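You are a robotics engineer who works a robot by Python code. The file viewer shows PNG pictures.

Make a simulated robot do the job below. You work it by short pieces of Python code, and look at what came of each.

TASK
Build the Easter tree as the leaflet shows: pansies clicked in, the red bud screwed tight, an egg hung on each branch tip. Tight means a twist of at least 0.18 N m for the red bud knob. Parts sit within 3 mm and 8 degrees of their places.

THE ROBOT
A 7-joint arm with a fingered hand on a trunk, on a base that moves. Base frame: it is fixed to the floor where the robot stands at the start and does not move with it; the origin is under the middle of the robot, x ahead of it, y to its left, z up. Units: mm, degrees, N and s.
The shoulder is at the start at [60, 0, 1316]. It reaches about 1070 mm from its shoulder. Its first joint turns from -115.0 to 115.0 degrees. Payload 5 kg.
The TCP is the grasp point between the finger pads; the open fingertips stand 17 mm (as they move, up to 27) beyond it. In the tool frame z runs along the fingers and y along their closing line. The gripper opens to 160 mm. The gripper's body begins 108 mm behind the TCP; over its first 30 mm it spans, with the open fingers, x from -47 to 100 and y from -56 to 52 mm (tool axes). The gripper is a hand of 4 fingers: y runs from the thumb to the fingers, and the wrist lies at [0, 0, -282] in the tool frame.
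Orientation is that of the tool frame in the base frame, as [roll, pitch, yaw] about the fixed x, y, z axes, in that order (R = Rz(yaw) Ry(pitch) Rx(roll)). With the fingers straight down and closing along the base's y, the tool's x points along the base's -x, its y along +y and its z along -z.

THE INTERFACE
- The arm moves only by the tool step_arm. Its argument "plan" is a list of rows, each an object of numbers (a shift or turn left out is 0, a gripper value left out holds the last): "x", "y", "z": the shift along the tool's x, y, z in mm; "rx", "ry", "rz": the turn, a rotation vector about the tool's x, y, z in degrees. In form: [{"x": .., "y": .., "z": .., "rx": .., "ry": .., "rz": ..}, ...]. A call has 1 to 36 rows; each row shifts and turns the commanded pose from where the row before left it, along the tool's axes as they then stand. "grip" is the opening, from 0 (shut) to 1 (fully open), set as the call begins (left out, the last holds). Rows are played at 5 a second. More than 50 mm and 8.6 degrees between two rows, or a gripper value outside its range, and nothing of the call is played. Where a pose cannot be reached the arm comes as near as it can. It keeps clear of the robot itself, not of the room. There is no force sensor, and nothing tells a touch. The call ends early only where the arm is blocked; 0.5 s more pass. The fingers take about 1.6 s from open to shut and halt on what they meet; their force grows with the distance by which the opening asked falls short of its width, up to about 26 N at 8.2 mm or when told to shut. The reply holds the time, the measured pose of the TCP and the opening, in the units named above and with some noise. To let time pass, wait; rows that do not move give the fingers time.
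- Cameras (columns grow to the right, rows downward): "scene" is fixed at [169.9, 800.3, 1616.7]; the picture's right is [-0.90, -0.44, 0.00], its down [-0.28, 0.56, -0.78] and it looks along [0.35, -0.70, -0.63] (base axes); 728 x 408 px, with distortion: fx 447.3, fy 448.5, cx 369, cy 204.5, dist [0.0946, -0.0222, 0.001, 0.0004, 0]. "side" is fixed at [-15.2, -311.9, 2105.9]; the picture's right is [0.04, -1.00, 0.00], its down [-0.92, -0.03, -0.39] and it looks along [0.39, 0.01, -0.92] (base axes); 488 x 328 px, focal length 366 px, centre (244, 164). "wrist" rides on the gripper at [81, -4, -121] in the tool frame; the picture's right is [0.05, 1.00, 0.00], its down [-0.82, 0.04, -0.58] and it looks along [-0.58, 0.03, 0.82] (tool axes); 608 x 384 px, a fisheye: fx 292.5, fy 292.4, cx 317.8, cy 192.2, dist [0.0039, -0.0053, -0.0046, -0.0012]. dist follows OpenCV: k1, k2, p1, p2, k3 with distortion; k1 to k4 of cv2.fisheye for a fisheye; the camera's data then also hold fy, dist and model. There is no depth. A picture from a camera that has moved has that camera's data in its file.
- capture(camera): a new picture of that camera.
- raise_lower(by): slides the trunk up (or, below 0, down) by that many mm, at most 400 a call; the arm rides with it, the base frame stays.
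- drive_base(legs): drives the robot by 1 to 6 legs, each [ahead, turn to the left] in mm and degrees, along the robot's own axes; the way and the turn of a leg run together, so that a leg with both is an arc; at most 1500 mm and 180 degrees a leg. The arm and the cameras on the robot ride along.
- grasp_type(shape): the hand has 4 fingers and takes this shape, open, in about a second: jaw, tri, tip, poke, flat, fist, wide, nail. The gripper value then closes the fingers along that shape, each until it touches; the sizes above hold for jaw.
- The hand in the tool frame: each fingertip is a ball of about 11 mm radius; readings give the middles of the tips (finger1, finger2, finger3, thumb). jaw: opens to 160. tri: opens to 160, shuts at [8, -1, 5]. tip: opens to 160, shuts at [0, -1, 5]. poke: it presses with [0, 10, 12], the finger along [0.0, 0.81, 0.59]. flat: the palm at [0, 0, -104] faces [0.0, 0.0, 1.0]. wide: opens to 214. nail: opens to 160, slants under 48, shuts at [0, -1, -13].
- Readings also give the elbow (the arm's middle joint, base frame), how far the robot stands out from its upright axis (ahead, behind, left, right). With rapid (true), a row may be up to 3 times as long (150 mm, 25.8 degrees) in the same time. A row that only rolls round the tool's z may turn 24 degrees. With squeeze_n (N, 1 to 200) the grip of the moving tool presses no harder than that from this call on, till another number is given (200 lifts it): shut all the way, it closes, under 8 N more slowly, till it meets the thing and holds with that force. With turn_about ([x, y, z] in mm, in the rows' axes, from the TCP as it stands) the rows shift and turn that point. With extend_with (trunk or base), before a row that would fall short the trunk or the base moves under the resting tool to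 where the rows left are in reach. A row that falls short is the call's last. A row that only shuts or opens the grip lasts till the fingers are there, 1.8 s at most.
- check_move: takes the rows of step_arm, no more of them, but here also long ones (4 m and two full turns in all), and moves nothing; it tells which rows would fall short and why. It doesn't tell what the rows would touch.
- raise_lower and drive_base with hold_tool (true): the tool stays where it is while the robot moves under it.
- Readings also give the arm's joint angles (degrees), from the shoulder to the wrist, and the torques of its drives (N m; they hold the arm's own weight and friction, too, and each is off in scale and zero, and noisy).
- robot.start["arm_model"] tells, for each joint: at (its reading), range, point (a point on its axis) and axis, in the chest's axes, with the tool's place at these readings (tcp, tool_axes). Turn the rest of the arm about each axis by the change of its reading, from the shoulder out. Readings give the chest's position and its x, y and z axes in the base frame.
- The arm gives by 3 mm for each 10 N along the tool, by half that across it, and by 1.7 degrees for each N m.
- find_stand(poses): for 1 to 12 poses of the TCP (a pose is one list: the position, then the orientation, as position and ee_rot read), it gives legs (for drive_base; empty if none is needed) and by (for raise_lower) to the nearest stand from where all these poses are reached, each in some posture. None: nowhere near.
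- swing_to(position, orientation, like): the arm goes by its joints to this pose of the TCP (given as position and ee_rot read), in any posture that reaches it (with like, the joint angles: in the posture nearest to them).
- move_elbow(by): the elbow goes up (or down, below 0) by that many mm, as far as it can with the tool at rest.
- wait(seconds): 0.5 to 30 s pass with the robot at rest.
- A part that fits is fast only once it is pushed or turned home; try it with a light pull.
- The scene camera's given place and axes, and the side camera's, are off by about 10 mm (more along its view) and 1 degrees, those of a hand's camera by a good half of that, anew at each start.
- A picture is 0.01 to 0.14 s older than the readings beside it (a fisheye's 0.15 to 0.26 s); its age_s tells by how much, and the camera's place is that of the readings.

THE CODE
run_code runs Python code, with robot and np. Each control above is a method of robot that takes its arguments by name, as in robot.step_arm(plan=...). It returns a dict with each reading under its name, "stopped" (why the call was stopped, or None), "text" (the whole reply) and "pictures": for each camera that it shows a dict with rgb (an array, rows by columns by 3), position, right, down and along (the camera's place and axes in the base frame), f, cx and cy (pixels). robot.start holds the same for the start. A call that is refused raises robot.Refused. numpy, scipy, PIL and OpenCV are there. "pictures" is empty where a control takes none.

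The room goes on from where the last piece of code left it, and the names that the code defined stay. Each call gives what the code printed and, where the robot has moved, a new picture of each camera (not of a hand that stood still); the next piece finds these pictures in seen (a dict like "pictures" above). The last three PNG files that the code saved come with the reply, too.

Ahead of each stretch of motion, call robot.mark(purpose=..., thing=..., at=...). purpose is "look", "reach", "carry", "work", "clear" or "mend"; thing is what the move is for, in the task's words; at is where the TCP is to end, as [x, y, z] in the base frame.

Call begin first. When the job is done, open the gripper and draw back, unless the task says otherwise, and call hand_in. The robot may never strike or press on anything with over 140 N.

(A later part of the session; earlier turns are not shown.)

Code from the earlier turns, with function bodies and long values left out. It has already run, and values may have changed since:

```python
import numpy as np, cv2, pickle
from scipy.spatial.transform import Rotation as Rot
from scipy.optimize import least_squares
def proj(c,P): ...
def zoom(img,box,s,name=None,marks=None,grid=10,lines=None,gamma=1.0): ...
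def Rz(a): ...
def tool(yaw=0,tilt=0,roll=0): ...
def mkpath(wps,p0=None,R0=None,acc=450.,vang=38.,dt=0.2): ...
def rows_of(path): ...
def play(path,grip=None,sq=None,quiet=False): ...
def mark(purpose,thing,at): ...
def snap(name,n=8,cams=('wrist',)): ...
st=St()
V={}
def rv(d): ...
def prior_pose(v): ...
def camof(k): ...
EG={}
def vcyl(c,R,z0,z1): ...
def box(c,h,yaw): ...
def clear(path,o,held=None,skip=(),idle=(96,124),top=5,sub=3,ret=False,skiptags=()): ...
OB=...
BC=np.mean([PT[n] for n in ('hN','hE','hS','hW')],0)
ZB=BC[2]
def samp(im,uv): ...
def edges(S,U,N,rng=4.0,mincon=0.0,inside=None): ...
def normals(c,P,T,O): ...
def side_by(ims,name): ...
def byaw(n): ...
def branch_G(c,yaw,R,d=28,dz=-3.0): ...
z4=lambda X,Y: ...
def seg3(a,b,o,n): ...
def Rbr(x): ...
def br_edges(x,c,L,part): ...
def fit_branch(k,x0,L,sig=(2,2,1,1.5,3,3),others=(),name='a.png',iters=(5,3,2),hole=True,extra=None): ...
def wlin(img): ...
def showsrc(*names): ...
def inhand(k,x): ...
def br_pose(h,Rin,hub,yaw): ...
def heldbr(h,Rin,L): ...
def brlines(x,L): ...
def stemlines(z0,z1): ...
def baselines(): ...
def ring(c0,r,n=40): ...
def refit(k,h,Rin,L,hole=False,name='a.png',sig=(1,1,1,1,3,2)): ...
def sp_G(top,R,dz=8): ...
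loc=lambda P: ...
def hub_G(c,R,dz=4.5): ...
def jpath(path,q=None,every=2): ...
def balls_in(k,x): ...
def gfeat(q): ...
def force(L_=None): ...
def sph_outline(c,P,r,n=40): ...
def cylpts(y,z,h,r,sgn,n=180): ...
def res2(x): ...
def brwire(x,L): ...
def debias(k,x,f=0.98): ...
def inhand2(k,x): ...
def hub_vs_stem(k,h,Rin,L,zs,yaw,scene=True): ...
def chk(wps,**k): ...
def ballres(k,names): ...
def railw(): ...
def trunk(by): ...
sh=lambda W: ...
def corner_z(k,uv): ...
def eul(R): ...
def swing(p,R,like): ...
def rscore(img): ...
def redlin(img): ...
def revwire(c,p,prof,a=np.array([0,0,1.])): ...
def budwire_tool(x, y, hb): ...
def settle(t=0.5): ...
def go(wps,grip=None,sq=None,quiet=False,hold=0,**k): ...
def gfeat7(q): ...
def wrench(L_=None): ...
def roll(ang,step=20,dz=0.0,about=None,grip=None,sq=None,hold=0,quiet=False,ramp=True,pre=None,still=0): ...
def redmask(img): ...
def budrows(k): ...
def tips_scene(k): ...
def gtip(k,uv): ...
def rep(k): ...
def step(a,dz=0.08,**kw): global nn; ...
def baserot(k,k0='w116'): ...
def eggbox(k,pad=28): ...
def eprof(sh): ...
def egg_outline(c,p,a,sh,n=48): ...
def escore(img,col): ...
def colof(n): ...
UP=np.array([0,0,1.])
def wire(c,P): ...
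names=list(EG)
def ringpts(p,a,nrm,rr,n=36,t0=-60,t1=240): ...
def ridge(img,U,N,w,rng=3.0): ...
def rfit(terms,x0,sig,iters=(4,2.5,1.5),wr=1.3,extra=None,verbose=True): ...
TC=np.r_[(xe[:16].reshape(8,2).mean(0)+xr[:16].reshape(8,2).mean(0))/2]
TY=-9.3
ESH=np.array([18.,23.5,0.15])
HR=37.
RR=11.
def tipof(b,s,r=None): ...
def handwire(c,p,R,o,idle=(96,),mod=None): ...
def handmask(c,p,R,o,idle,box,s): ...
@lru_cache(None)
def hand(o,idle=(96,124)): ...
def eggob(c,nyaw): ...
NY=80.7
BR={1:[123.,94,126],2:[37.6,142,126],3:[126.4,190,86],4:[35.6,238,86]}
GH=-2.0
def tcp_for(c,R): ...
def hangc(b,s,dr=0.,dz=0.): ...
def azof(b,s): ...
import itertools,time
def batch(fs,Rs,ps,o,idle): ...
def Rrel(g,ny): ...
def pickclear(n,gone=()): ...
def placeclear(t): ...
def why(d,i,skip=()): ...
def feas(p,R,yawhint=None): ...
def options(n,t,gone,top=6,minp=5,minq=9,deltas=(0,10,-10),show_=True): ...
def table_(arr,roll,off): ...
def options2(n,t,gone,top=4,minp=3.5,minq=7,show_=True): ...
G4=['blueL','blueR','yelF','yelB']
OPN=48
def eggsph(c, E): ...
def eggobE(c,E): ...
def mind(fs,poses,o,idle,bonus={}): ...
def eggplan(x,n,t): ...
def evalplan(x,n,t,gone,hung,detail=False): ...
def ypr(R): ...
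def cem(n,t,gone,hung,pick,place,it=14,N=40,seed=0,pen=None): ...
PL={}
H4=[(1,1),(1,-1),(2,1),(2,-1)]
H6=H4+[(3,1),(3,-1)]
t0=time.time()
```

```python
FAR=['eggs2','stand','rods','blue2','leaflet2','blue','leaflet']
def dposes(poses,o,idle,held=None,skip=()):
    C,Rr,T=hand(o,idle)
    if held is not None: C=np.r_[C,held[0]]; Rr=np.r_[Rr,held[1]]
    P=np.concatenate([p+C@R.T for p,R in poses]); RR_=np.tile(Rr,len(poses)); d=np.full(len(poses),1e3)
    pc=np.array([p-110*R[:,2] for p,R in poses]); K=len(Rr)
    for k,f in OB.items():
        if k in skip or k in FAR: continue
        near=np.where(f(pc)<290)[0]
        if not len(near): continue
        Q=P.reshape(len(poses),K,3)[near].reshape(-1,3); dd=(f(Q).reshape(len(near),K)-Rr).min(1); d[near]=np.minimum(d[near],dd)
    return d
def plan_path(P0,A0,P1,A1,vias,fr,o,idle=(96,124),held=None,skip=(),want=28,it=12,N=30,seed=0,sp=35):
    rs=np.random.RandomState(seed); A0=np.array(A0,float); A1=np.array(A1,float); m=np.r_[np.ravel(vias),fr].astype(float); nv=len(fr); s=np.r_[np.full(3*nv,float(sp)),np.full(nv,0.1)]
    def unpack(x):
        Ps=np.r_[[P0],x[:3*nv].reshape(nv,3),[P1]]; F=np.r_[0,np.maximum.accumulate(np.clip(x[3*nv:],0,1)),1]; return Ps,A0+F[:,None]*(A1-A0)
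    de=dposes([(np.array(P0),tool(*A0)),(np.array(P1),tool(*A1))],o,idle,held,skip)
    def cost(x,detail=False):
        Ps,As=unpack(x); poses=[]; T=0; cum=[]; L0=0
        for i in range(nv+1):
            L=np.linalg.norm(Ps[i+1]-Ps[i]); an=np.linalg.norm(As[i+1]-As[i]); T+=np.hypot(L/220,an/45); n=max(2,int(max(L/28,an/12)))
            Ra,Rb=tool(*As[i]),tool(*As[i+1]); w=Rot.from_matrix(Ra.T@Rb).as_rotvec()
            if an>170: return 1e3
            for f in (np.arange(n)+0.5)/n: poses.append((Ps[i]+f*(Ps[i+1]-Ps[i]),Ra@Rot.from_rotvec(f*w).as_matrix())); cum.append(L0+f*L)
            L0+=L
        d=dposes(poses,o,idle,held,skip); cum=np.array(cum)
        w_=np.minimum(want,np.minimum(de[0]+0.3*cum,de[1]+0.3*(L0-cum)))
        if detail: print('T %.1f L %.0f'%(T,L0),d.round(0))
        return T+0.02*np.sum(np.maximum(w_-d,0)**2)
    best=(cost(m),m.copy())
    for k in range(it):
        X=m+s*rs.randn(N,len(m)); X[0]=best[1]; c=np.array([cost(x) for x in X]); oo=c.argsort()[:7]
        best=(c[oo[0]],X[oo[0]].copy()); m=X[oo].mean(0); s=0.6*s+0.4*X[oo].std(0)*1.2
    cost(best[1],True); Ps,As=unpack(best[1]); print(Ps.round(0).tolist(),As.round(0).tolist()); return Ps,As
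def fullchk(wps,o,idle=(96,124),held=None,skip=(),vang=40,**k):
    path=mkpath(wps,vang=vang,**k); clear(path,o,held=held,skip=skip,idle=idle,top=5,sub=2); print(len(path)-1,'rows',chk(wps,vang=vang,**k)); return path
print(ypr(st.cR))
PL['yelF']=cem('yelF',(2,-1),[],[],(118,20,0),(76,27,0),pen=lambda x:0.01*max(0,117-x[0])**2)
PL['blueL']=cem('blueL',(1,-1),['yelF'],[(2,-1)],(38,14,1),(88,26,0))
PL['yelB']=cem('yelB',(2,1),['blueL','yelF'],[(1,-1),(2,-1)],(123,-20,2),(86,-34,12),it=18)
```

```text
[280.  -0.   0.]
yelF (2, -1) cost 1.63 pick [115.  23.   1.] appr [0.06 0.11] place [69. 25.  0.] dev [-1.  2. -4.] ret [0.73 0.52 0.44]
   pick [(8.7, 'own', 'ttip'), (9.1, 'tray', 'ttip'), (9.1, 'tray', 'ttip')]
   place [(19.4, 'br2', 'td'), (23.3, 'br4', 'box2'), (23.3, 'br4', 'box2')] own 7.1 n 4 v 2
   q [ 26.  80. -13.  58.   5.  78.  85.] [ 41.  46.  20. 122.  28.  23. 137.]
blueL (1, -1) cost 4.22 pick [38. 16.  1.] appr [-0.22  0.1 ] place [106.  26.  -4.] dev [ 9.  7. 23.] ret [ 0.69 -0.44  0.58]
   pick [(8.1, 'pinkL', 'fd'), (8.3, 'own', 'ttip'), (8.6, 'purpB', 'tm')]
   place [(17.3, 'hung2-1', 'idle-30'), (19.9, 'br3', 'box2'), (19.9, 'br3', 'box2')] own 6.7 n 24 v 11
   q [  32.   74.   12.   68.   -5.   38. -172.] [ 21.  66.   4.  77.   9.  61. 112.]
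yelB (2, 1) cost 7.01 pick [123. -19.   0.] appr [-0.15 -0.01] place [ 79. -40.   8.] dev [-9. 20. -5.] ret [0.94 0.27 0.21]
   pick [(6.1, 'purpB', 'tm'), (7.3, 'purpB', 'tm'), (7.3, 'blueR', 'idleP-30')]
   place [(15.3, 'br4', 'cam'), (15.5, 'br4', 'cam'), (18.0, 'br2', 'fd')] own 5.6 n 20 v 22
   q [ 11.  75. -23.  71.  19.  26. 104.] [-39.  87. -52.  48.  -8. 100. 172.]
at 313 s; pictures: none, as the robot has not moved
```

```python
PL['blueL']=cem('blueL',(1,-1),[],[],(38,14,1),(88,26,0),it=10)
PL['yelB']=cem('yelB',(2,1),['blueL'],[(1,-1)],(123,-20,1),(86,-34,12),it=16,seed=1)
gb=eggplan(PL['blueL'],'blueL',(1,-1)); gy=eggplan(PL['yelB'],'yelB',(2,1)); gy2=eggplan(PL['yelB2'],'yelB',(2,-1))
w0=[(st.cp+[0,0,55],st.cR,150,30),([690,-150,1120],tool(160,0,0),220,60),(gb['p1']+80*gb['a'],gb['R1'],220,30),(gb['p1'],gb['R1'],100,0)]
w1=[(gb['p1']+[0,0,80],None,150,30),(gb['p2']+50*gb['u'],gb['R2'],220,20),(gb['p2'],None,100,0)]
w2=[(gb['p2']+60*gb['b'],None,150,20),(gy['p1']+90*gy['a'],gy['R1'],220,20),(gy['p1'],None,100,0),(gy['p1']+[0,0,90],None,150,20)]
w3=[([770,-50,1180],tool(100,-25,5),220,50),([790,150,1100],gy['R2'],220,40),(gy['p2']+40*gy['u'],None,200,20),(gy['p2'],None,100,0)]
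w3b=[([580,-180,1000],tool(200,-25,5),220,50),(gy2['p2']+40*gy2['u'],gy2['R2'],200,20),(gy2['p2'],None,100,0)]
print(chk(w0)); print(chk(w0+w1)); print(chk(w0+w1+w2)); print(chk(w0+w1+w2+w3)); print(chk(w0+w1+w2+w3b))
```

```text
blueL (1, -1) cost 3.39 pick [37. 14.  0.] appr [-0.18  0.07] place [91. 25.  0.] dev [ 7.  9. 12.] ret [ 0.69 -0.54  0.47]
   pick [(8.1, 'purpB', 'tm'), (8.7, 'own', 'ttip'), (9.0, 'purpB', 'tm')]
   place [(17.9, 'br3', 'box2'), (17.9, 'br3', 'box2'), (20.5, 'pans', 'ftip')] own 6.7 n 15 v 11
   q [  29.   74.    7.   68.    0.   39. -172.] [ 22.  64.   5.  80.  11.  56. 126.]
yelB (2, 1) cost 6.95 pick [122. -20.   0.] appr [-0.12 -0.07] place [ 75. -41.   5.] dev [-10.  19.  -6.] ret [0.87 0.41 0.25]
   pick [(6.3, 'purpB', 'tm'), (6.8, 'blueR', 'fd'), (7.6, 'purpB', 'tm')]
   place [(16.0, 'br4', 'cam'), (16.2, 'br4', 'cam'), (18.9, 'br2', 'fd')] own 6.4 n 20 v 22
   q [ 10.  75. -24.  72.  19.  25. 106.] [-40.  89. -57.  47.  -5. 103. 172.]
ok
ok
ok
would fall short: row 34 (row 34: the arm is stretched; shor ... (row 34: the arm is stretched; short by 20.0 mm and 2.0 degrees; another posture of the arm reaches the last p
ok
at 313 s; pictures: scene, wrist, side
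```

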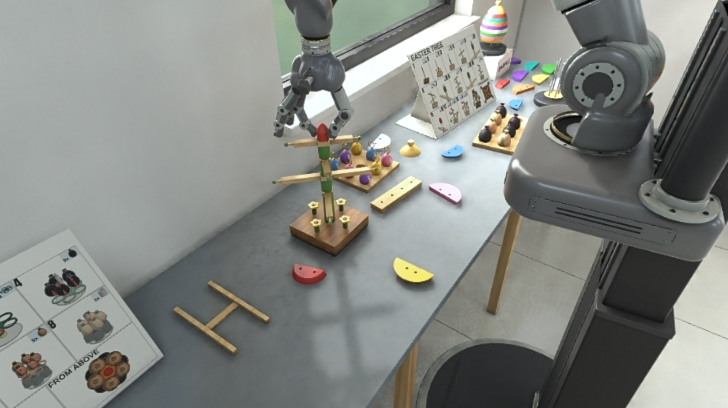

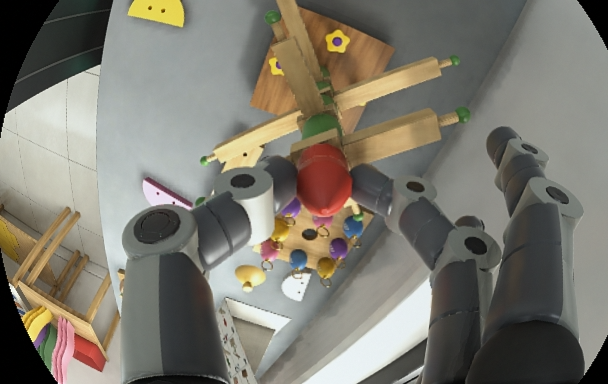

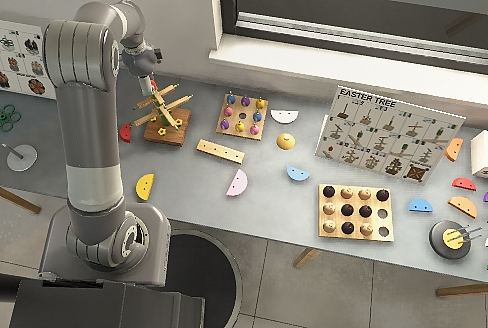

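```python
g=gb; A1=PL['blueL'][:3]
P0=st.cp+[0,0,48]; P1=g['p1']+75*g['a']
Ps,As=plan_path(P0,[280,0,0],P1,A1,[[690,-110,1170],[740,-210,1030]],[0.35,0.75],OPN,skip=('egg_blueL',))
wps=[(P0,st.cR,120,25)]+[(Ps[i],tool(*As[i]),220,70) for i in (1,2)]+[(P1,g['R1'],220,25),(g['p1']+45*g['a'],g['R1'],120,0)]
path=fullchk(wps,OPN,vang=42)
rows=rows_of(path); print(max(np.linalg.norm([r.get('rx',0),r.get('ry',0),r.get('rz',0)]) for r in rows))
```

```text
T 5.7 L 412 [22. 28. 34. 41. 39. 35. 35. 42. 54. 46. 51. 65. 77. 61. 48. 39. 25. 19.]
[[660.0, 16.0, 1150.0], [670.0, -54.0, 1174.0], [694.0, -150.0, 1049.0], [771.0, -225.0, 907.0]] [[280.0, 0.0, 0.0], [225.0, 3.0, 0.0], [130.0, 9.0, 0.0], [37.0, 14.0, 0.0]]
clear [(6.3, 'br4', 'ftip', np.float64(0.0)), (8.6, 'bud', 'ftip', np.float64(0.05)), (10.4, 'egg_blueL', 'ttip', np.float64(1.0)), (11.5, 'br1', 'idle-30', np.float64(0.95)), (14.2, 'stem', 'ftip', np.float64(0.0))]
33 rows ok
8.382715501643924
at 313 s; pictures: scene, wrist, side
```

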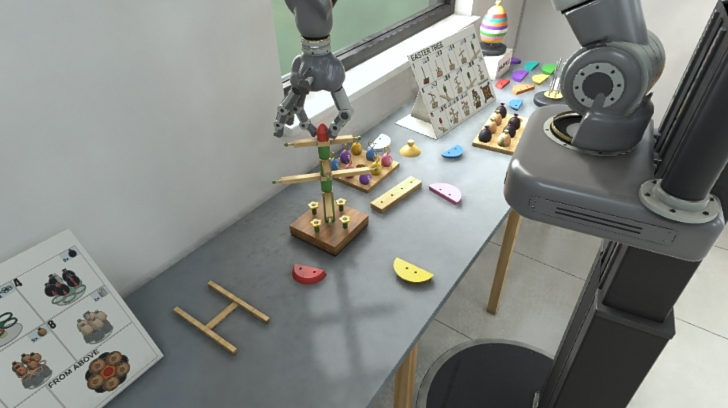

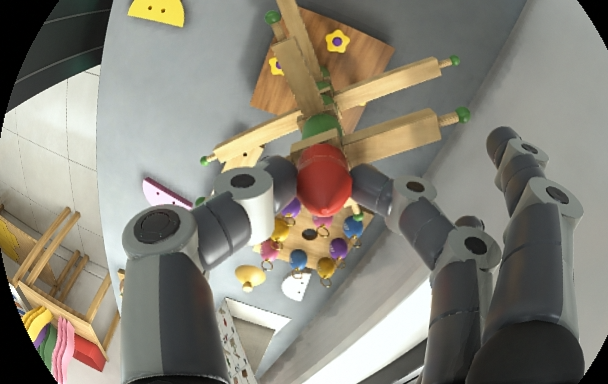

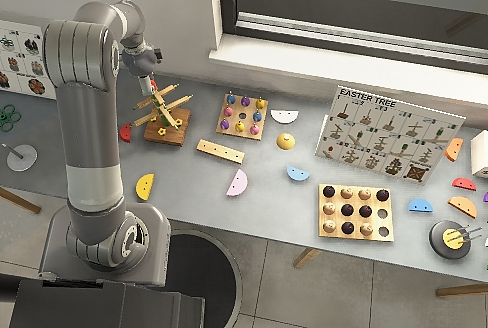

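```python
P1=g['p1']+50*g['a']
clear([(P1,g['R1']),(g['p1'],g['R1'])],OPN,idle=(124,),sub=10,top=7)
Ps,As=plan_path(P0,[280,0,0],P1,A1,[[670,-70,1170],[700,-190,1030],[765,-240,915]],[0.25,0.65,0.97],OPN,idle=(124,),sp=18,it=14)
wps=[(P0,st.cR,120,25)]+[(Ps[i],tool(*As[i]),220,b) for i,b in ((1,70),(2,70),(3,20))]+[(P1,g['R1'],150,0)]
path=fullchk(wps,OPN,vang=42,idle=(124,))
print(dposes(path,OPN,(124,)).round(0))
```

```text
clear [(3.1, 'tray', 'ttip', np.float64(1.0)), (4.5, 'egg_blueL', 'ttip', np.float64(0.9)), (9.0, 'egg_purpB', 'tm', np.float64(0.9)), (10.8, 'egg_pinkL', 'fd', np.float64(1.0)), (12.6, 'sill', 'palm', np.float64(1.0)), (14.8, 'table', 'ttip', np.float64(1.0)), (17.1, 'br1', 'idle-30', np.float64(0.0))]
T 5.8 L 456 [22. 29. 40. 54. 61. 57. 55. 61. 52. 53. 57. 62. 71. 59. 49. 43. 34. 25. 15.]
[[660.0, 16.0, 1150.0], [684.0, -89.0, 1169.0], [702.0, -169.0, 1026.0], [746.0, -235.0, 936.0], [775.0, -227.0, 882.0]] [[280.0, 0.0, 0.0], [223.0, 3.0, 0.0], [130.0, 9.0, 0.0], [51.0, 13.0, 0.0], [37.0, 14.0, 0.0]]
clear [(6.3, 'br4', 'ftip', np.float64(0.0)), (8.6, 'bud', 'ftip', np.float64(0.0)), (10.7, 'egg_blueL', 'ttip', np.float64(1.0)), (14.2, 'stem', 'ftip', np.float64(0.0)), (15.0, 'sill', 'tm', np.float64(1.0))]
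33 rows ok
[ 6.  9. 10. 22. 25. 30. 36. 44. 52. 57. 59. 58. 56. 55. 58. 59. 53. 51. 54. 56. 58. 62. 67. 68. 60. 53. 48. 44. 39. 34. 27. 19. 12. 11.]
at 313 s; pictures: scene, wrist, side
```

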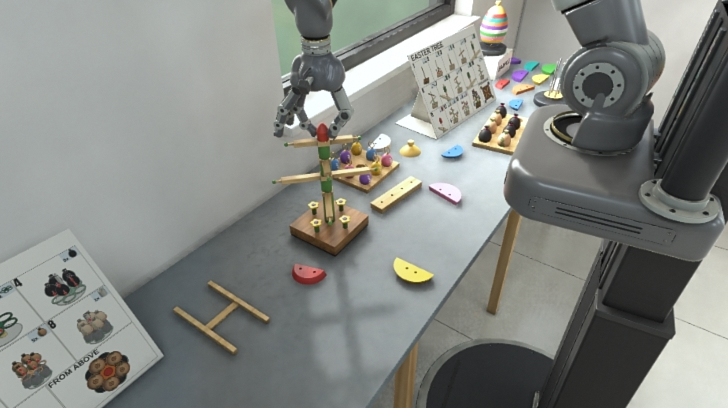

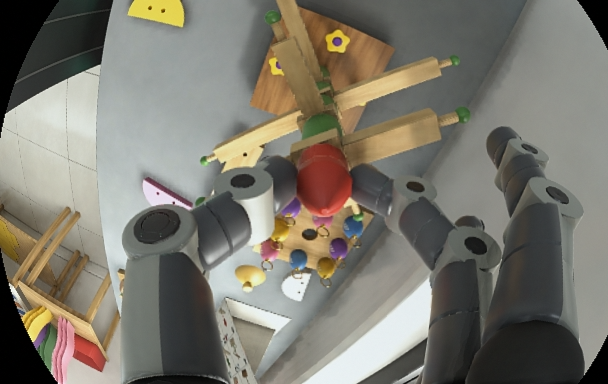

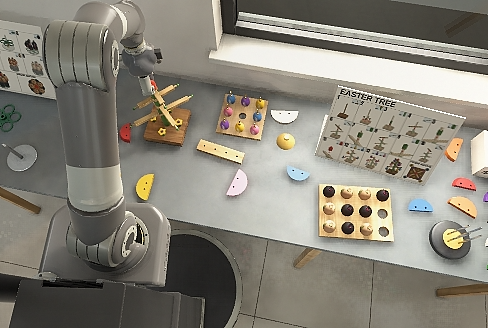

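```python
def go2(wps,grip=None,sq=None,still=0,hold=0,quiet=False,vang=42,acc=450.):
    path=mkpath(wps,vang=vang,acc=acc); path=[path[0]]*still+path+[path[-1]]*hold
    return play(path,grip,sq,quiet)
mark('clear','red bud',P0)
go2([(P0,st.cR,150,0)],grip=OPN/160,still=2)
wps=[(Ps[1],tool(215,3,0),220,70),(Ps[2],tool(120,9,0),220,70),([750,-238,930],tool(42,13,0),220,20),(P1,g['R1'],110,0)]
path=fullchk(wps,OPN,vang=42,idle=(124,)); d=dposes(path,OPN,(124,)); print(d.round(0))
if d[:-4].min()>18 and chk(wps,vang=42)=='ok':
    mark('reach','blue egg',g['p1'])
    go2(wps,hold=2)
    snap('e1',6,('wrist','scene'))
    c=camof('e1'); zoom(V['e1']['rgb'],(160,40,480,300),3.6,'a.png',grid=20,lines=[wire(c,egg_outline(c,EG[n],UP,ESH)[0]) for n in names]+[proj(c,ringpts(EG[n]+[0,0,HR],UP,Rz(NY)[:,0],RR)[0]) for n in names])
```

```text
t 315.9 stopped None pos [659.9, 13.8, 1147.7] cmd [ 660.1   16.  1149.6] dp [-0.2 -2.2 -1.9] drot [ 0.02 -0.1  -0.  ]
  open 48.4 tip tips [[30.1, 125.3, -15.0], [0.2, 34.3, 5.6], [-30.0, 125.1, -14.8], [-0.2, -36.4, 3.5]]
  q [14.1, 26.5, 19.1, 103.9, -26.8, 59.9, -16.1] tau [1.27, -33.84, 4.72, -8.73, -0.03, 0.08, 0.07] elbow [330.4, -36.0, 1644.9] chest [70.4, 0.3, 1314.0]
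clear [(10.7, 'egg_blueL', 'ttip', np.float64(1.0)), (15.0, 'sill', 'tm', np.float64(1.0)), (16.8, 'br1', 'idle-30', np.float64(0.98)), (16.9, 'egg_pinkL', 'ftip', np.float64(0.95)), (18.2, 'bud', 'ftip', np.float64(0.0))]
33 rows ok
[18. 19. 22. 24. 27. 31. 36. 43. 50. 54. 57. 56. 56. 57. 62. 61. 55. 54. 56. 63. 67. 72. 77. 68. 60. 54. 49. 46. 41. 36. 32. 20. 14. 11.]
t 323.1 stopped None pos [775.2, -229.0, 882.4] cmd [ 774.9 -227.   882.3] dp [ 0.3 -2.   0.1] drot [0.34 0.15 0.2 ]
  open 48.5 tip tips [[30.1, 125.3, -15.0], [0.2, 34.3, 5.6], [-30.0, 125.1, -14.8], [-0.2, -36.4, 3.5]]
  q [10.4, 69.3, -23.4, 73.7, 39.6, 51.0, 161.1] tau [1.75, -48.37, -2.46, -6.49, 0.32, 0.22, 0.03] elbow [495.0, -80.9, 1421.2] chest [70.3, 0.3, 1313.3]
at 323 s; pictures: scene, wrist, side, a.png
```

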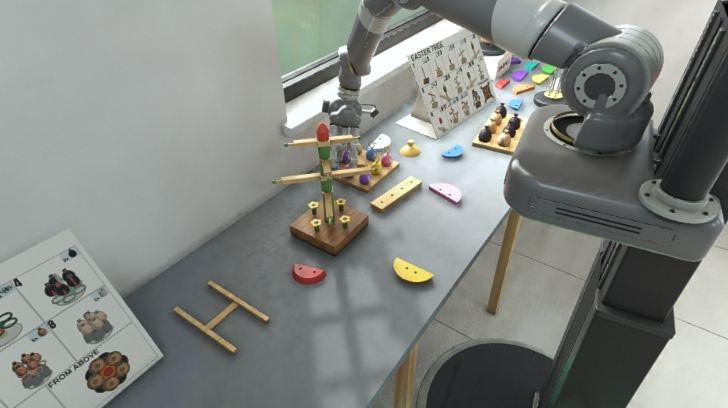

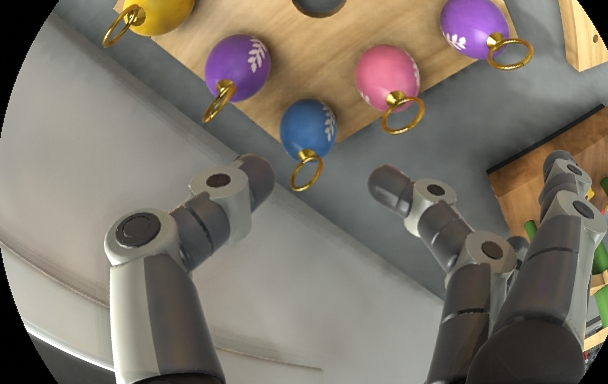

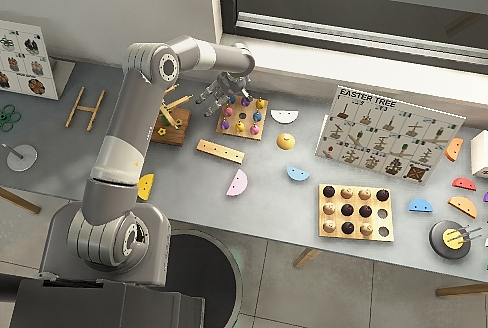

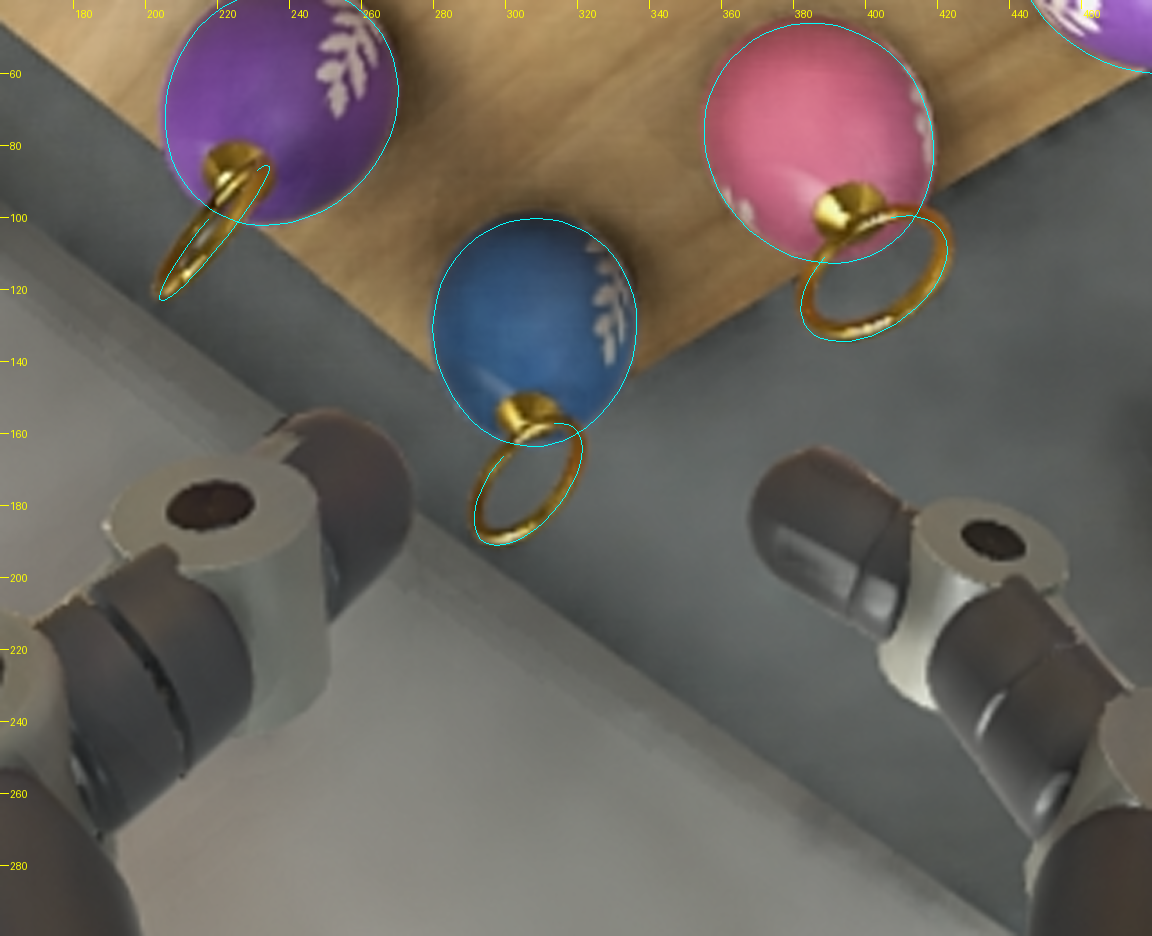

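```python
GP=np.array([-0.3,0.5,4.7])
THR={'blue':8,'purp':8,'pink':6,'yel':45}
def fit_egg(k,col,c0,E0,sig=(2,2,1.0,2,2,3),cam=None,name='a.png',body=True,rng=(6,3,2),s=6):
    """egg centre and frame from body outline and ring"""
    c=camof(k) if cam is None else cam; img=V[k]['rgb'].astype(np.float32); S=escore(img,col); sig=np.array(sig,float)
    fr=lambda x:(c0+x[:3],Rot.from_rotvec(np.radians(x[3:])).as_matrix()@E0)
    fb=lambda x:egg_outline(c,fr(x)[0],fr(x)[1][:,2],ESH,60)
    def fg(x): p,E=fr(x); return ringpts(p+HR*E[:,2],E[:,2],E[:,0],RR,48)
    x=np.zeros(6)
    for r_ in rng:
        U,N=normals(c,*fb(x)); off,ok=edges(S,U,N,r_,3.0,lambda W:samp(S,W)>THR[col]); Eb=U+N*off[:,None]; Nb=N; okb=ok&body
        P,T,O=fg(x); U=proj(c,P); t=proj(c,P+0.05*T)-U; N=np.c_[-t[:,1],t[:,0]]; N/=np.linalg.norm(N,axis=1)[:,None]
        off,okr,_=ridge(img,U,N,1.15*c['f']/np.linalg.norm(P-c['position'],axis=1),r_); Er=U+N*off[:,None]; Nr=N
        def res(x):
            e1=((proj(c,fb(x)[0])-Eb)*Nb).sum(1)[okb]/0.9; e2=((proj(c,fg(x)[0])-Er)*Nr).sum(1)[okr]/0.7; e=np.r_[e1,e2]
            return np.r_[x/sig,0.5*np.sign(e)*np.sqrt(2*np.log1p(e*e/2))]
        x=least_squares(lambda d:res(d*sig),x/sig).x*sig
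    p,E=fr(x); print('egg fit d',x.round(1),'pts',int(okb.sum()),int(okr.sum()))
    if name:
        Ua=np.r_[proj(c,fb(x)[0]),proj(c,fg(x)[0])]; lo=Ua.min(0)-30; hi=Ua.max(0)+30
        zoom(img,(lo[0],lo[1],hi[0],hi[1]),s,name,grid=20,lines=[wire(c,fb(x)[0]),proj(c,fg(x)[0])])
    return p,E
pe,Ee=fit_egg('e1','blue',EG['blueL'],Rz(NY))
pa,Ra=prior_pose(V['e1']); tgt=st.cp+(tcp_for(pe,g['R1'])-pa); print(pe,tgt,g['p1'])
go2([(tgt,g['R1'],90,0)],hold=2)
snap('e2',6); pe,Ee=fit_egg('e2','blue',EG['blueL'],Rz(NY),name='b.png'); pa,Ra=prior_pose(V['e2'])
print('egg point in tool',(Ra.T@(pe+[0,0,GH]-pa)).round(1),'height of TCP',pa[2].round(1),wrench())
```

```text
egg fit d [-0.3 -0.6 -0.5  0.1 -0.5  2.2] pts 44 48
[ 784.81065905 -231.00297659  829.15546877] [ 784.11902168 -231.16238017  831.18968204] [ 783.6293289  -230.32457817  832.26923021]
t 324.5 stopped None pos [783.6, -233.2, 834.1] cmd [ 784.1 -231.2  831.2] dp [-0.5 -2.   2.9] drot [ 0.03 -0.09  0.1 ]
  open 48.1 tip tips [[30.1, 125.3, -15.0], [0.2, 34.3, 5.6], [-30.0, 125.1, -14.8], [-0.2, -36.4, 3.5]]
  q [11.6, 76.1, -22.8, 67.2, 41.1, 49.7, 161.9] tau [1.15, -46.41, -1.67, -5.53, 0.29, 0.2, 0.05] elbow [502.2, -90.8, 1373.4] chest [69.9, 0.4, 1313.3]
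egg fit d [-1.1 -0.4 -1.  -0.  -0.4  3.8] pts 39 47
egg point in tool [0.1 1.3 6.5] height of TCP 833.0 ('F on hand', array([-1.2, -0.7,  5.3]), 'Mz', np.float64(-0.02), 'res7', np.float64(-0.07))
at 325 s; pictures: scene, wrist, side, a.png, b.png
```

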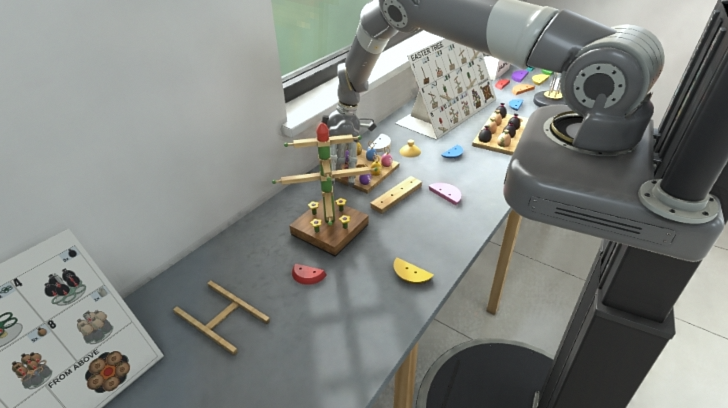

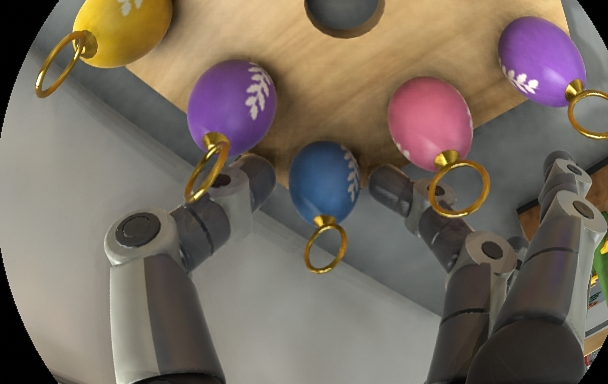

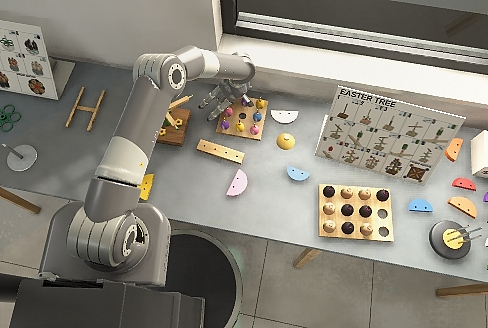

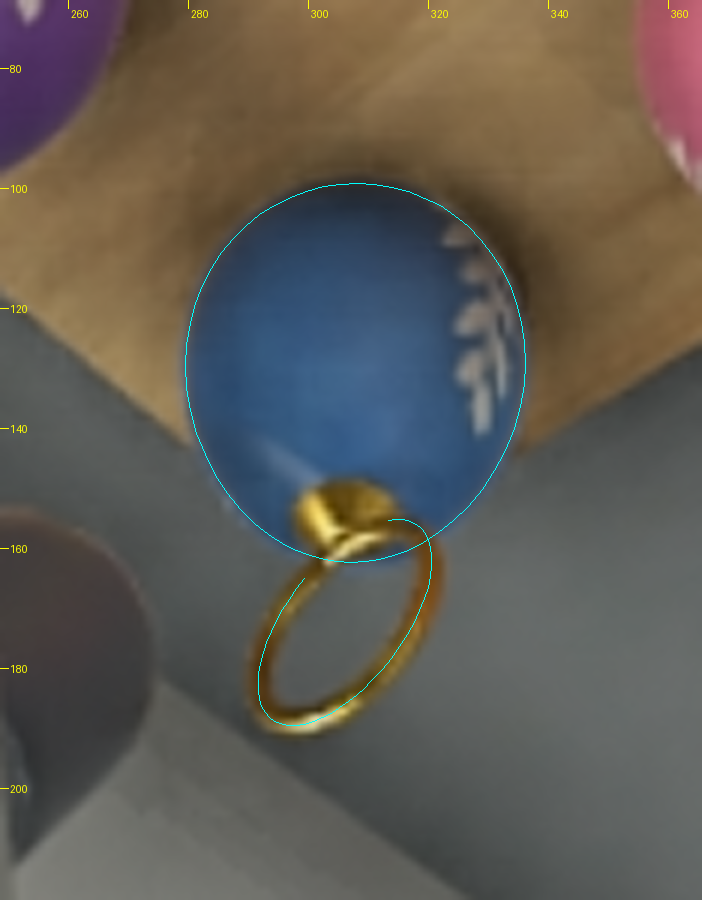

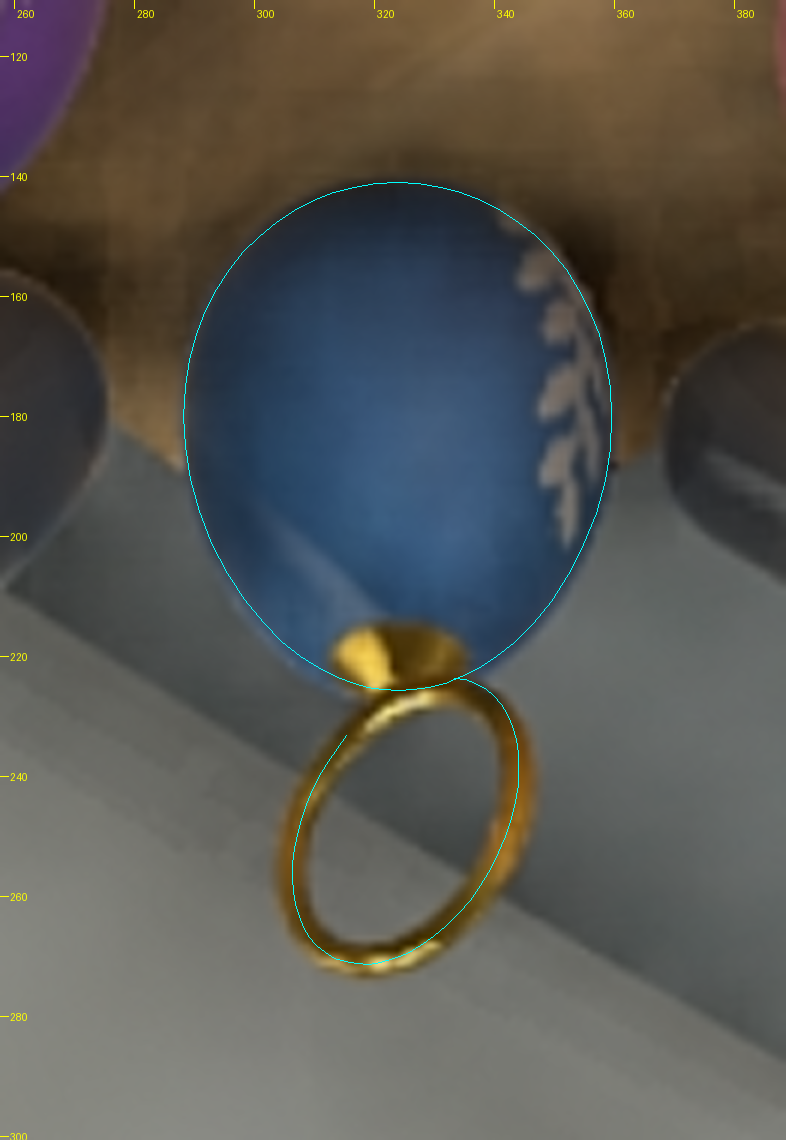

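```python
print(wrench(st.log[-2]),wrench(st.log[-1]))
c=camof('e2'); HC=np.r_[TC,0]
ims=[]
for k in ('e1','e2','w4','w33'):
    c=camof(k); u=proj(c,np.r_[TC,813])[0]
    ims.append(zoom(V[k]['rgb'],(u[0]-45,max(u[1]-40,0),u[0]+45,max(u[1]-40,0)+80),5,grid=20,lines=[proj(c,ring(np.r_[TC,z],13)) for z in (811,815)]))
side_by(ims,'a.png')
c=camof('e2'); sq=lambda z:np.concatenate([np.linspace(a,b,20) for a,b in zip(*(lambda P:(P,np.roll(P,-1,0)))(np.array([np.r_[TC,z]+Rz(TY)@[i*90,j*90,0] for i,j in ((1,1),(1,-1),(-1,-1),(-1,1))])))])
zoom(V['e2']['rgb'],(0,0,608,300),2.6,'b.png',grid=20,gamma=0.75,lines=[wire(c,egg_outline(c,EG[n],UP,ESH)[0]) for n in names if n in('blueL','purpB','pinkL','yelB','purpF')]+[proj(c,ringpts(EG[n]+[0,0,HR],UP,Rz(NY)[:,0],RR)[0]) for n in ('blueL','purpB','pinkL','yelB','purpF')])
snap('e2',2,('scene','side')) if False else None
zoom(seen['side']['rgb'],(180,30,290,140),9,'c.png')
```

```text
('F on hand', array([-0.5, -0.2,  0.9]), 'Mz', np.float64(-0.04), 'res7', np.float64(-0.09)) ('F on hand', array([-1.2, -0.7,  5.3]), 'Mz', np.float64(-0.02), 'res7', np.float64(-0.07))
at 325 s; pictures: a.png, b.png, c.png
```

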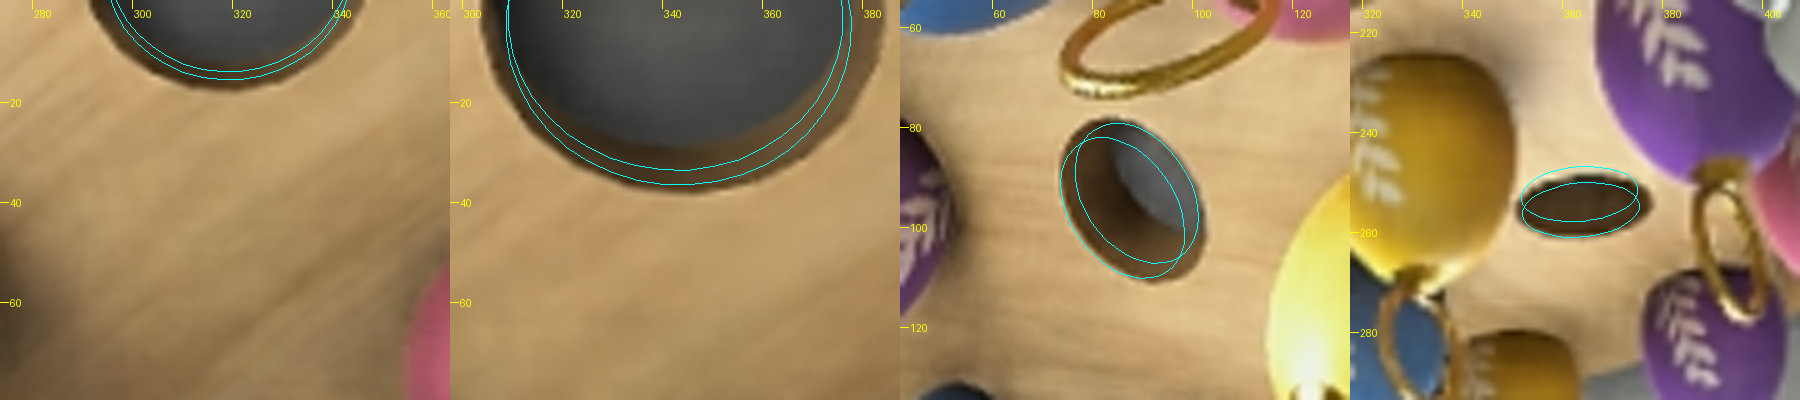

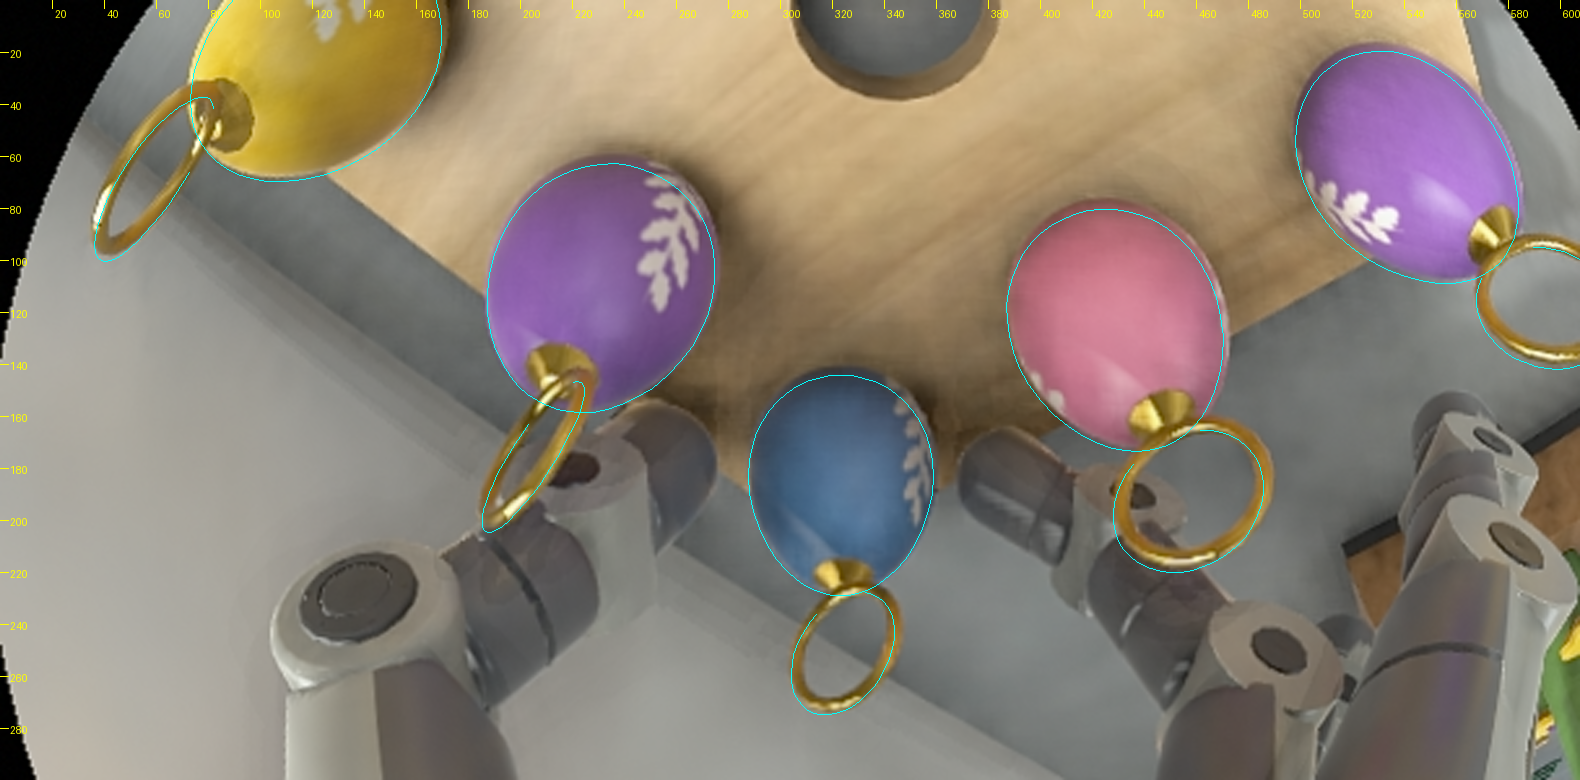

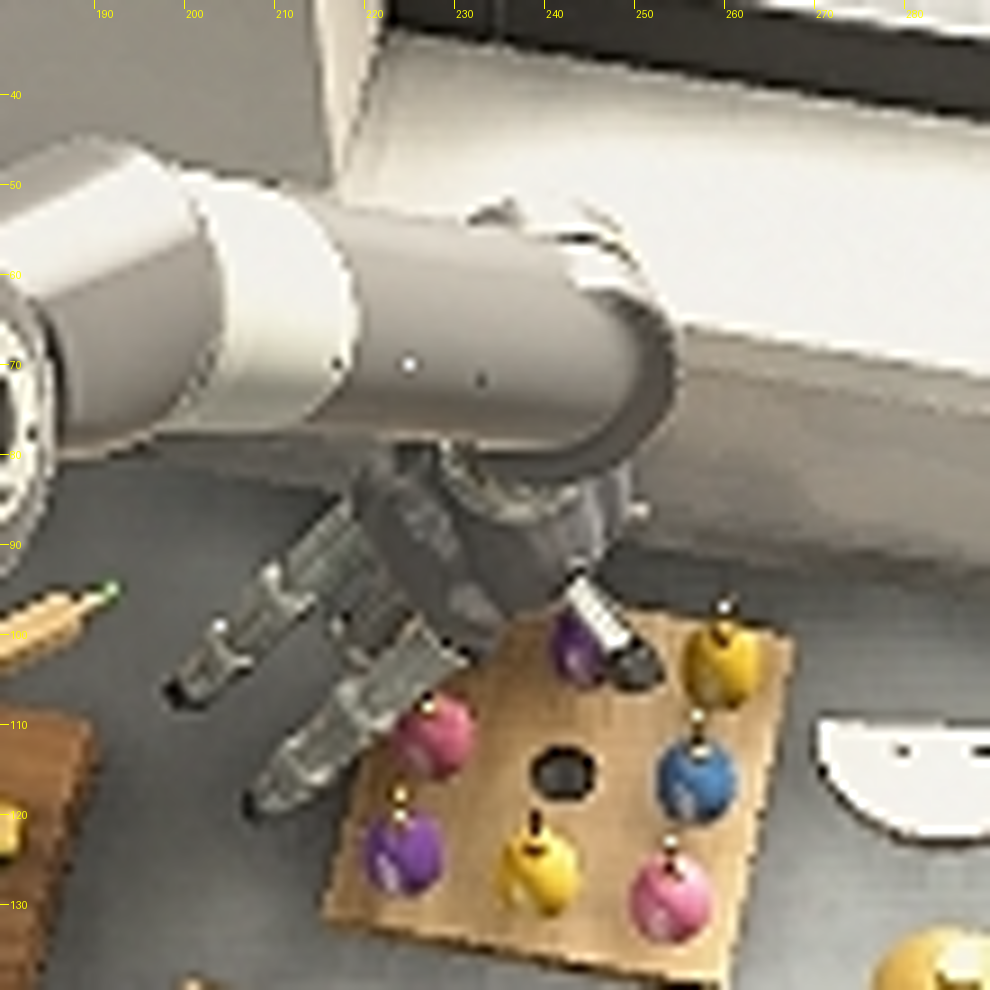

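```python
OB['tray']=box(np.r_[TC,807.],(90,90,7),TY); GH=0.5
pc=st.cp+st.cR@[0,0.7,0]+[0,0,3.2]
lift=pc+[-4,0,48]
clear([(pc,st.cR),(lift,st.cR)],34,sub=8,skip=('egg_blueL',))
go2([(pc,st.cR,60,0)],quiet=True)
mark('carry','blue egg',g['p2'])
go2([(pc+[0,0,14],st.cR,50,6),(lift,st.cR,120,0)],grip=0,sq=8,still=4,hold=2)
snap('e3',6); pa,Ra=prior_pose(V['e3']); pe,Ee=fit_egg('e3','blue',pa+Ra@GP-[0,0,GH],Rz(NY),sig=(2,2,2,8,8,8))
print('egg centre in tool',(Ra.T@(pe-pa)).round(1),'axis',Ee[:,2].round(2),wrench())
```

```text
clear [(3.3, 'tray', 'ttip', np.float64(0.0)), (8.3, 'egg_purpB', 'tm', np.float64(0.0)), (10.2, 'egg_pinkL', 'fd', np.float64(0.0)), (11.4, 'sill', 'tm', np.float64(1.0)), (13.7, 'table', 'idle30', np.float64(0.0))]
t 328.1 stopped None pos [779.5, -231.8, 881.7] cmd [ 779.7 -230.6  882.4] dp [-0.2 -1.2 -0.7] drot [0.21 0.17 0.07]
  open 32.6 tip tips [[30.2, 98.2, 4.3], [0.3, 25.5, 5.9], [-29.8, 101.6, 2.5], [-0.5, -27.6, 4.4]]
  q [11.0, 70.0, -23.0, 72.1, 38.5, 51.4, 161.9] tau [1.56, -49.15, -3.23, -7.11, 0.18, 0.42, 0.12] elbow [496.0, -86.4, 1413.8] chest [70.4, 0.3, 1314.1]
egg fit d [-0.4 -0.4 -1.3 -0.6  2.   4.2] pts 42 47
egg centre in tool [0.7 0.4 6.3] axis [0.03 0.01 1.  ] ('F on hand', array([ 0.8, -0.3, -1.6]), 'Mz', np.float64(-0.02), 'res7', np.float64(-0.0))
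at 328 s; pictures: scene, wrist, side, a.png
```

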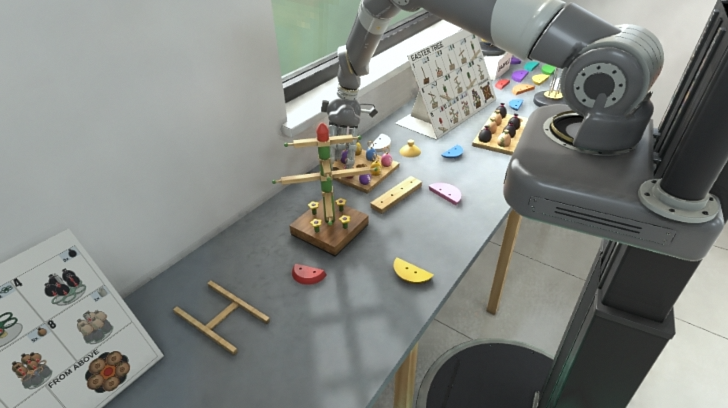

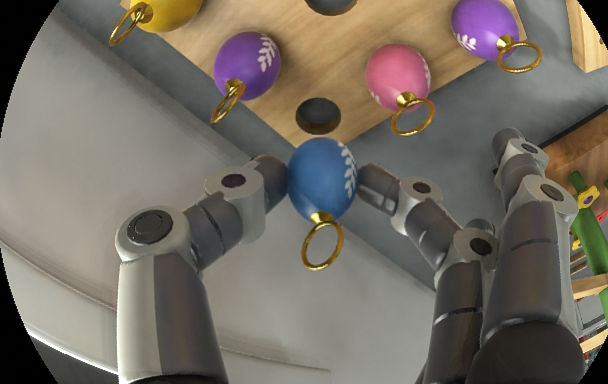

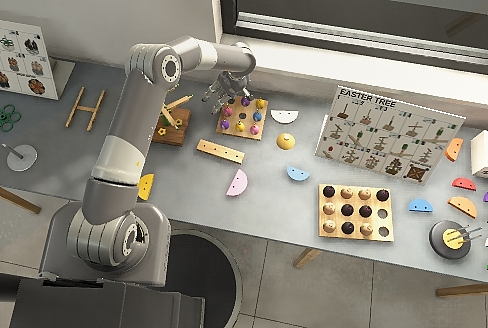

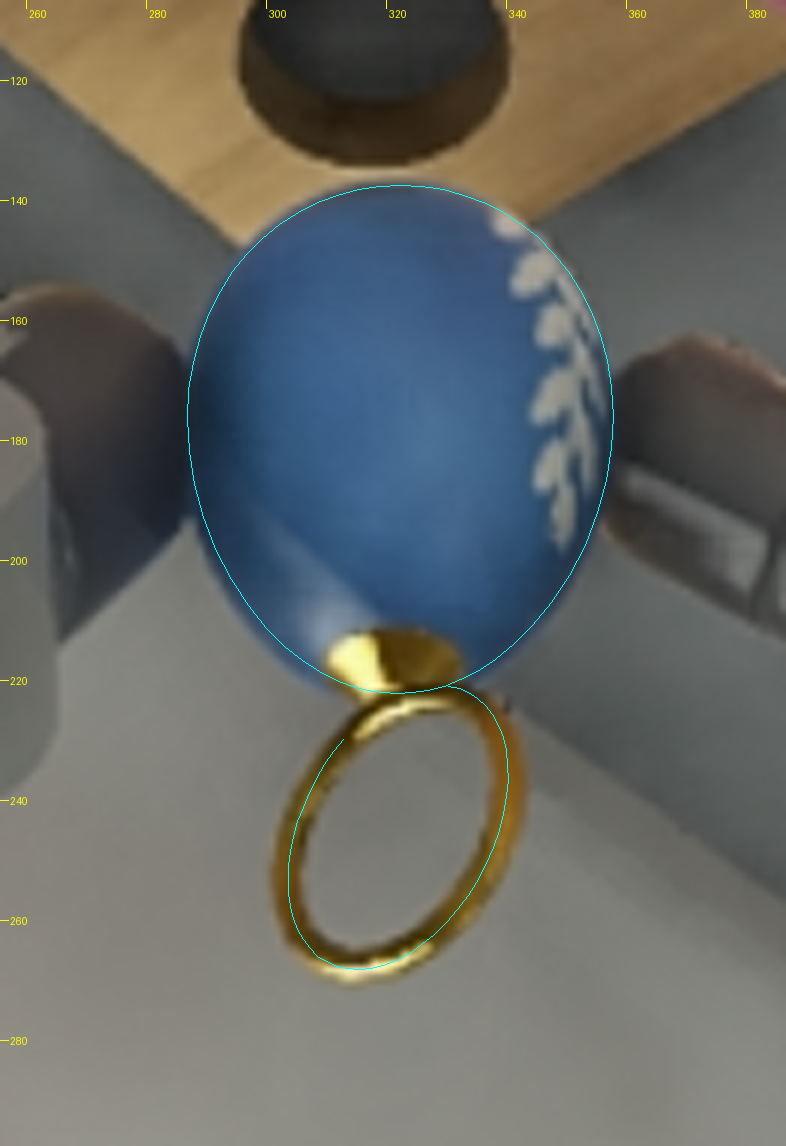

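```python
class H: pass
def sethold(k,pe,Ee):
    pa,Ra=prior_pose(V[k]); H.c=Ra.T@(pe-pa); H.E=Ra.T@Ee; H.ring=H.c+HR*H.E[:,2]; H.sph=eggsph(H.c,H.E)
def ringgoal(t): return tipof(*t,BR[t[0]][2]-11.5)
def opt_place(t,A0,b0,it=12,N=30,seed=0,pen=None,wn=18,wv=16):
    az=azof(*t); u=Rz(az)[:,0]; rs=np.random.RandomState(seed); rg=ringgoal(t)
    f2={k:f for k,f in OB.items() if k not in FAR and f(rg[None])[0]<260}; own={'own':eggob(hangc(*t),az)}
    def cost(x,detail=False):
        R2=tool(*x[:3]); p2=rg-R2@H.ring; b=x[3:]/np.linalg.norm(x[3:]); p3=p2-[0,0,5.5]; E2=R2@H.E
        o2=mind(f2,[(p2+dr*u+[0,0,dz],R2) for dr,dz in ((25,0),(0,0),(0,-6))],34,(96,))+mind(f2,[(p3+s*b,R2) for s in (0,15,35,60)],OPN+4,(96,124))
        d3=mind(own,[(p3+s*b,R2) for s in (0,8,16,26,38,52)],OPN+4,(110,))[0][0]
        an=np.degrees(np.arccos(min(1,abs(E2[:,0]@u)))); av=np.degrees(np.arccos(min(1,E2[2,2])))
        if detail: print('   place',x[:3].round(0),[(round(float(v[0]),1),v[1],v[2]) for v in sorted(o2)[:4]],'own %.1f n %.0f v %.0f'%(d3,an,av),'ret',(Rz(-az)@b).round(2),b.round(2))
        return np.sum(np.exp(-(np.array([o[0] for o in o2])-10)/4))+0.5*np.exp(-(d3-3)/2.5)+(an/wn)**2*0.5+(av/wv)**2*0.5+(pen(x) if pen else 0)
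    m=np.r_[A0,b0].astype(float); s=np.r_[5,4,4,0.25,0.25,0.25]; best=(cost(m),m.copy())
    for k in range(it):
        X=m+s*rs.randn(N,6); X[0]=best[1]; c=np.array([cost(x) for x in X]); o=c.argsort()[:7]; best=(c[o[0]],X[o[0]].copy()); m=X[o].mean(0); s=0.6*s+0.4*X[o].std(0)*1.2
    x=best[1]; cost(x,True); H.t=t; H.A=x[:3].copy(); H.R=tool(*x[:3]); H.b=x[3:]/np.linalg.norm(x[3:]); H.u=u; H.p=rg-H.R@H.ring
del OB['egg_blueL']
sethold('e3',pe,Ee); print(H.c,H.ring)
opt_place((1,-1),[86,24,0],g['b'],wn=13,wv=13)
SO=26
Ps,As=plan_path(st.cp,ypr(st.cR),H.p+(SO+12)*H.u,H.A,[[770,-190,900]],[0.6],34,idle=(96,),held=H.sph,sp=20)
wps=[(Ps[1],tool(*As[1]),200,40),(Ps[2],H.R,160,10),(H.p+SO*H.u,H.R,60,0)]
path=fullchk(wps,34,idle=(96,),held=H.sph)
```

```text
[0.65900751 0.39990842 6.28315531] [ -9.51060809   0.36915858 -29.29180742]
   place [80. 25.  0.] [(18.1, 'br1', 'fd'), (19.0, 'br3', 'palm'), (19.1, 'br3', 'box2'), (24.3, 'br2', 'idle-30')] own 8.5 n 9 v 9 ret [ 0.63 -0.69  0.35] [-0.23 -0.91  0.35]
T 1.2 L 132 [17. 28. 34. 28.]
[[780.0, -231.0, 882.0], [745.0, -163.0, 883.0], [745.0, -109.0, 899.0]] [[37.0, 14.0, 0.0], [63.0, 20.0, 0.0], [80.0, 25.0, 0.0]]
clear [(9.2, 'br1', 'held', np.float64(1.0)), (11.4, 'sill', 'tm', np.float64(0.0)), (16.4, 'egg_pinkL', 'held', np.float64(0.25)), (22.5, 'egg_purpB', 'td', np.float64(0.0)), (22.5, 'wall', 'tm', np.float64(0.0))]
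10 rows ok
at 328 s; pictures: scene, wrist, side
```

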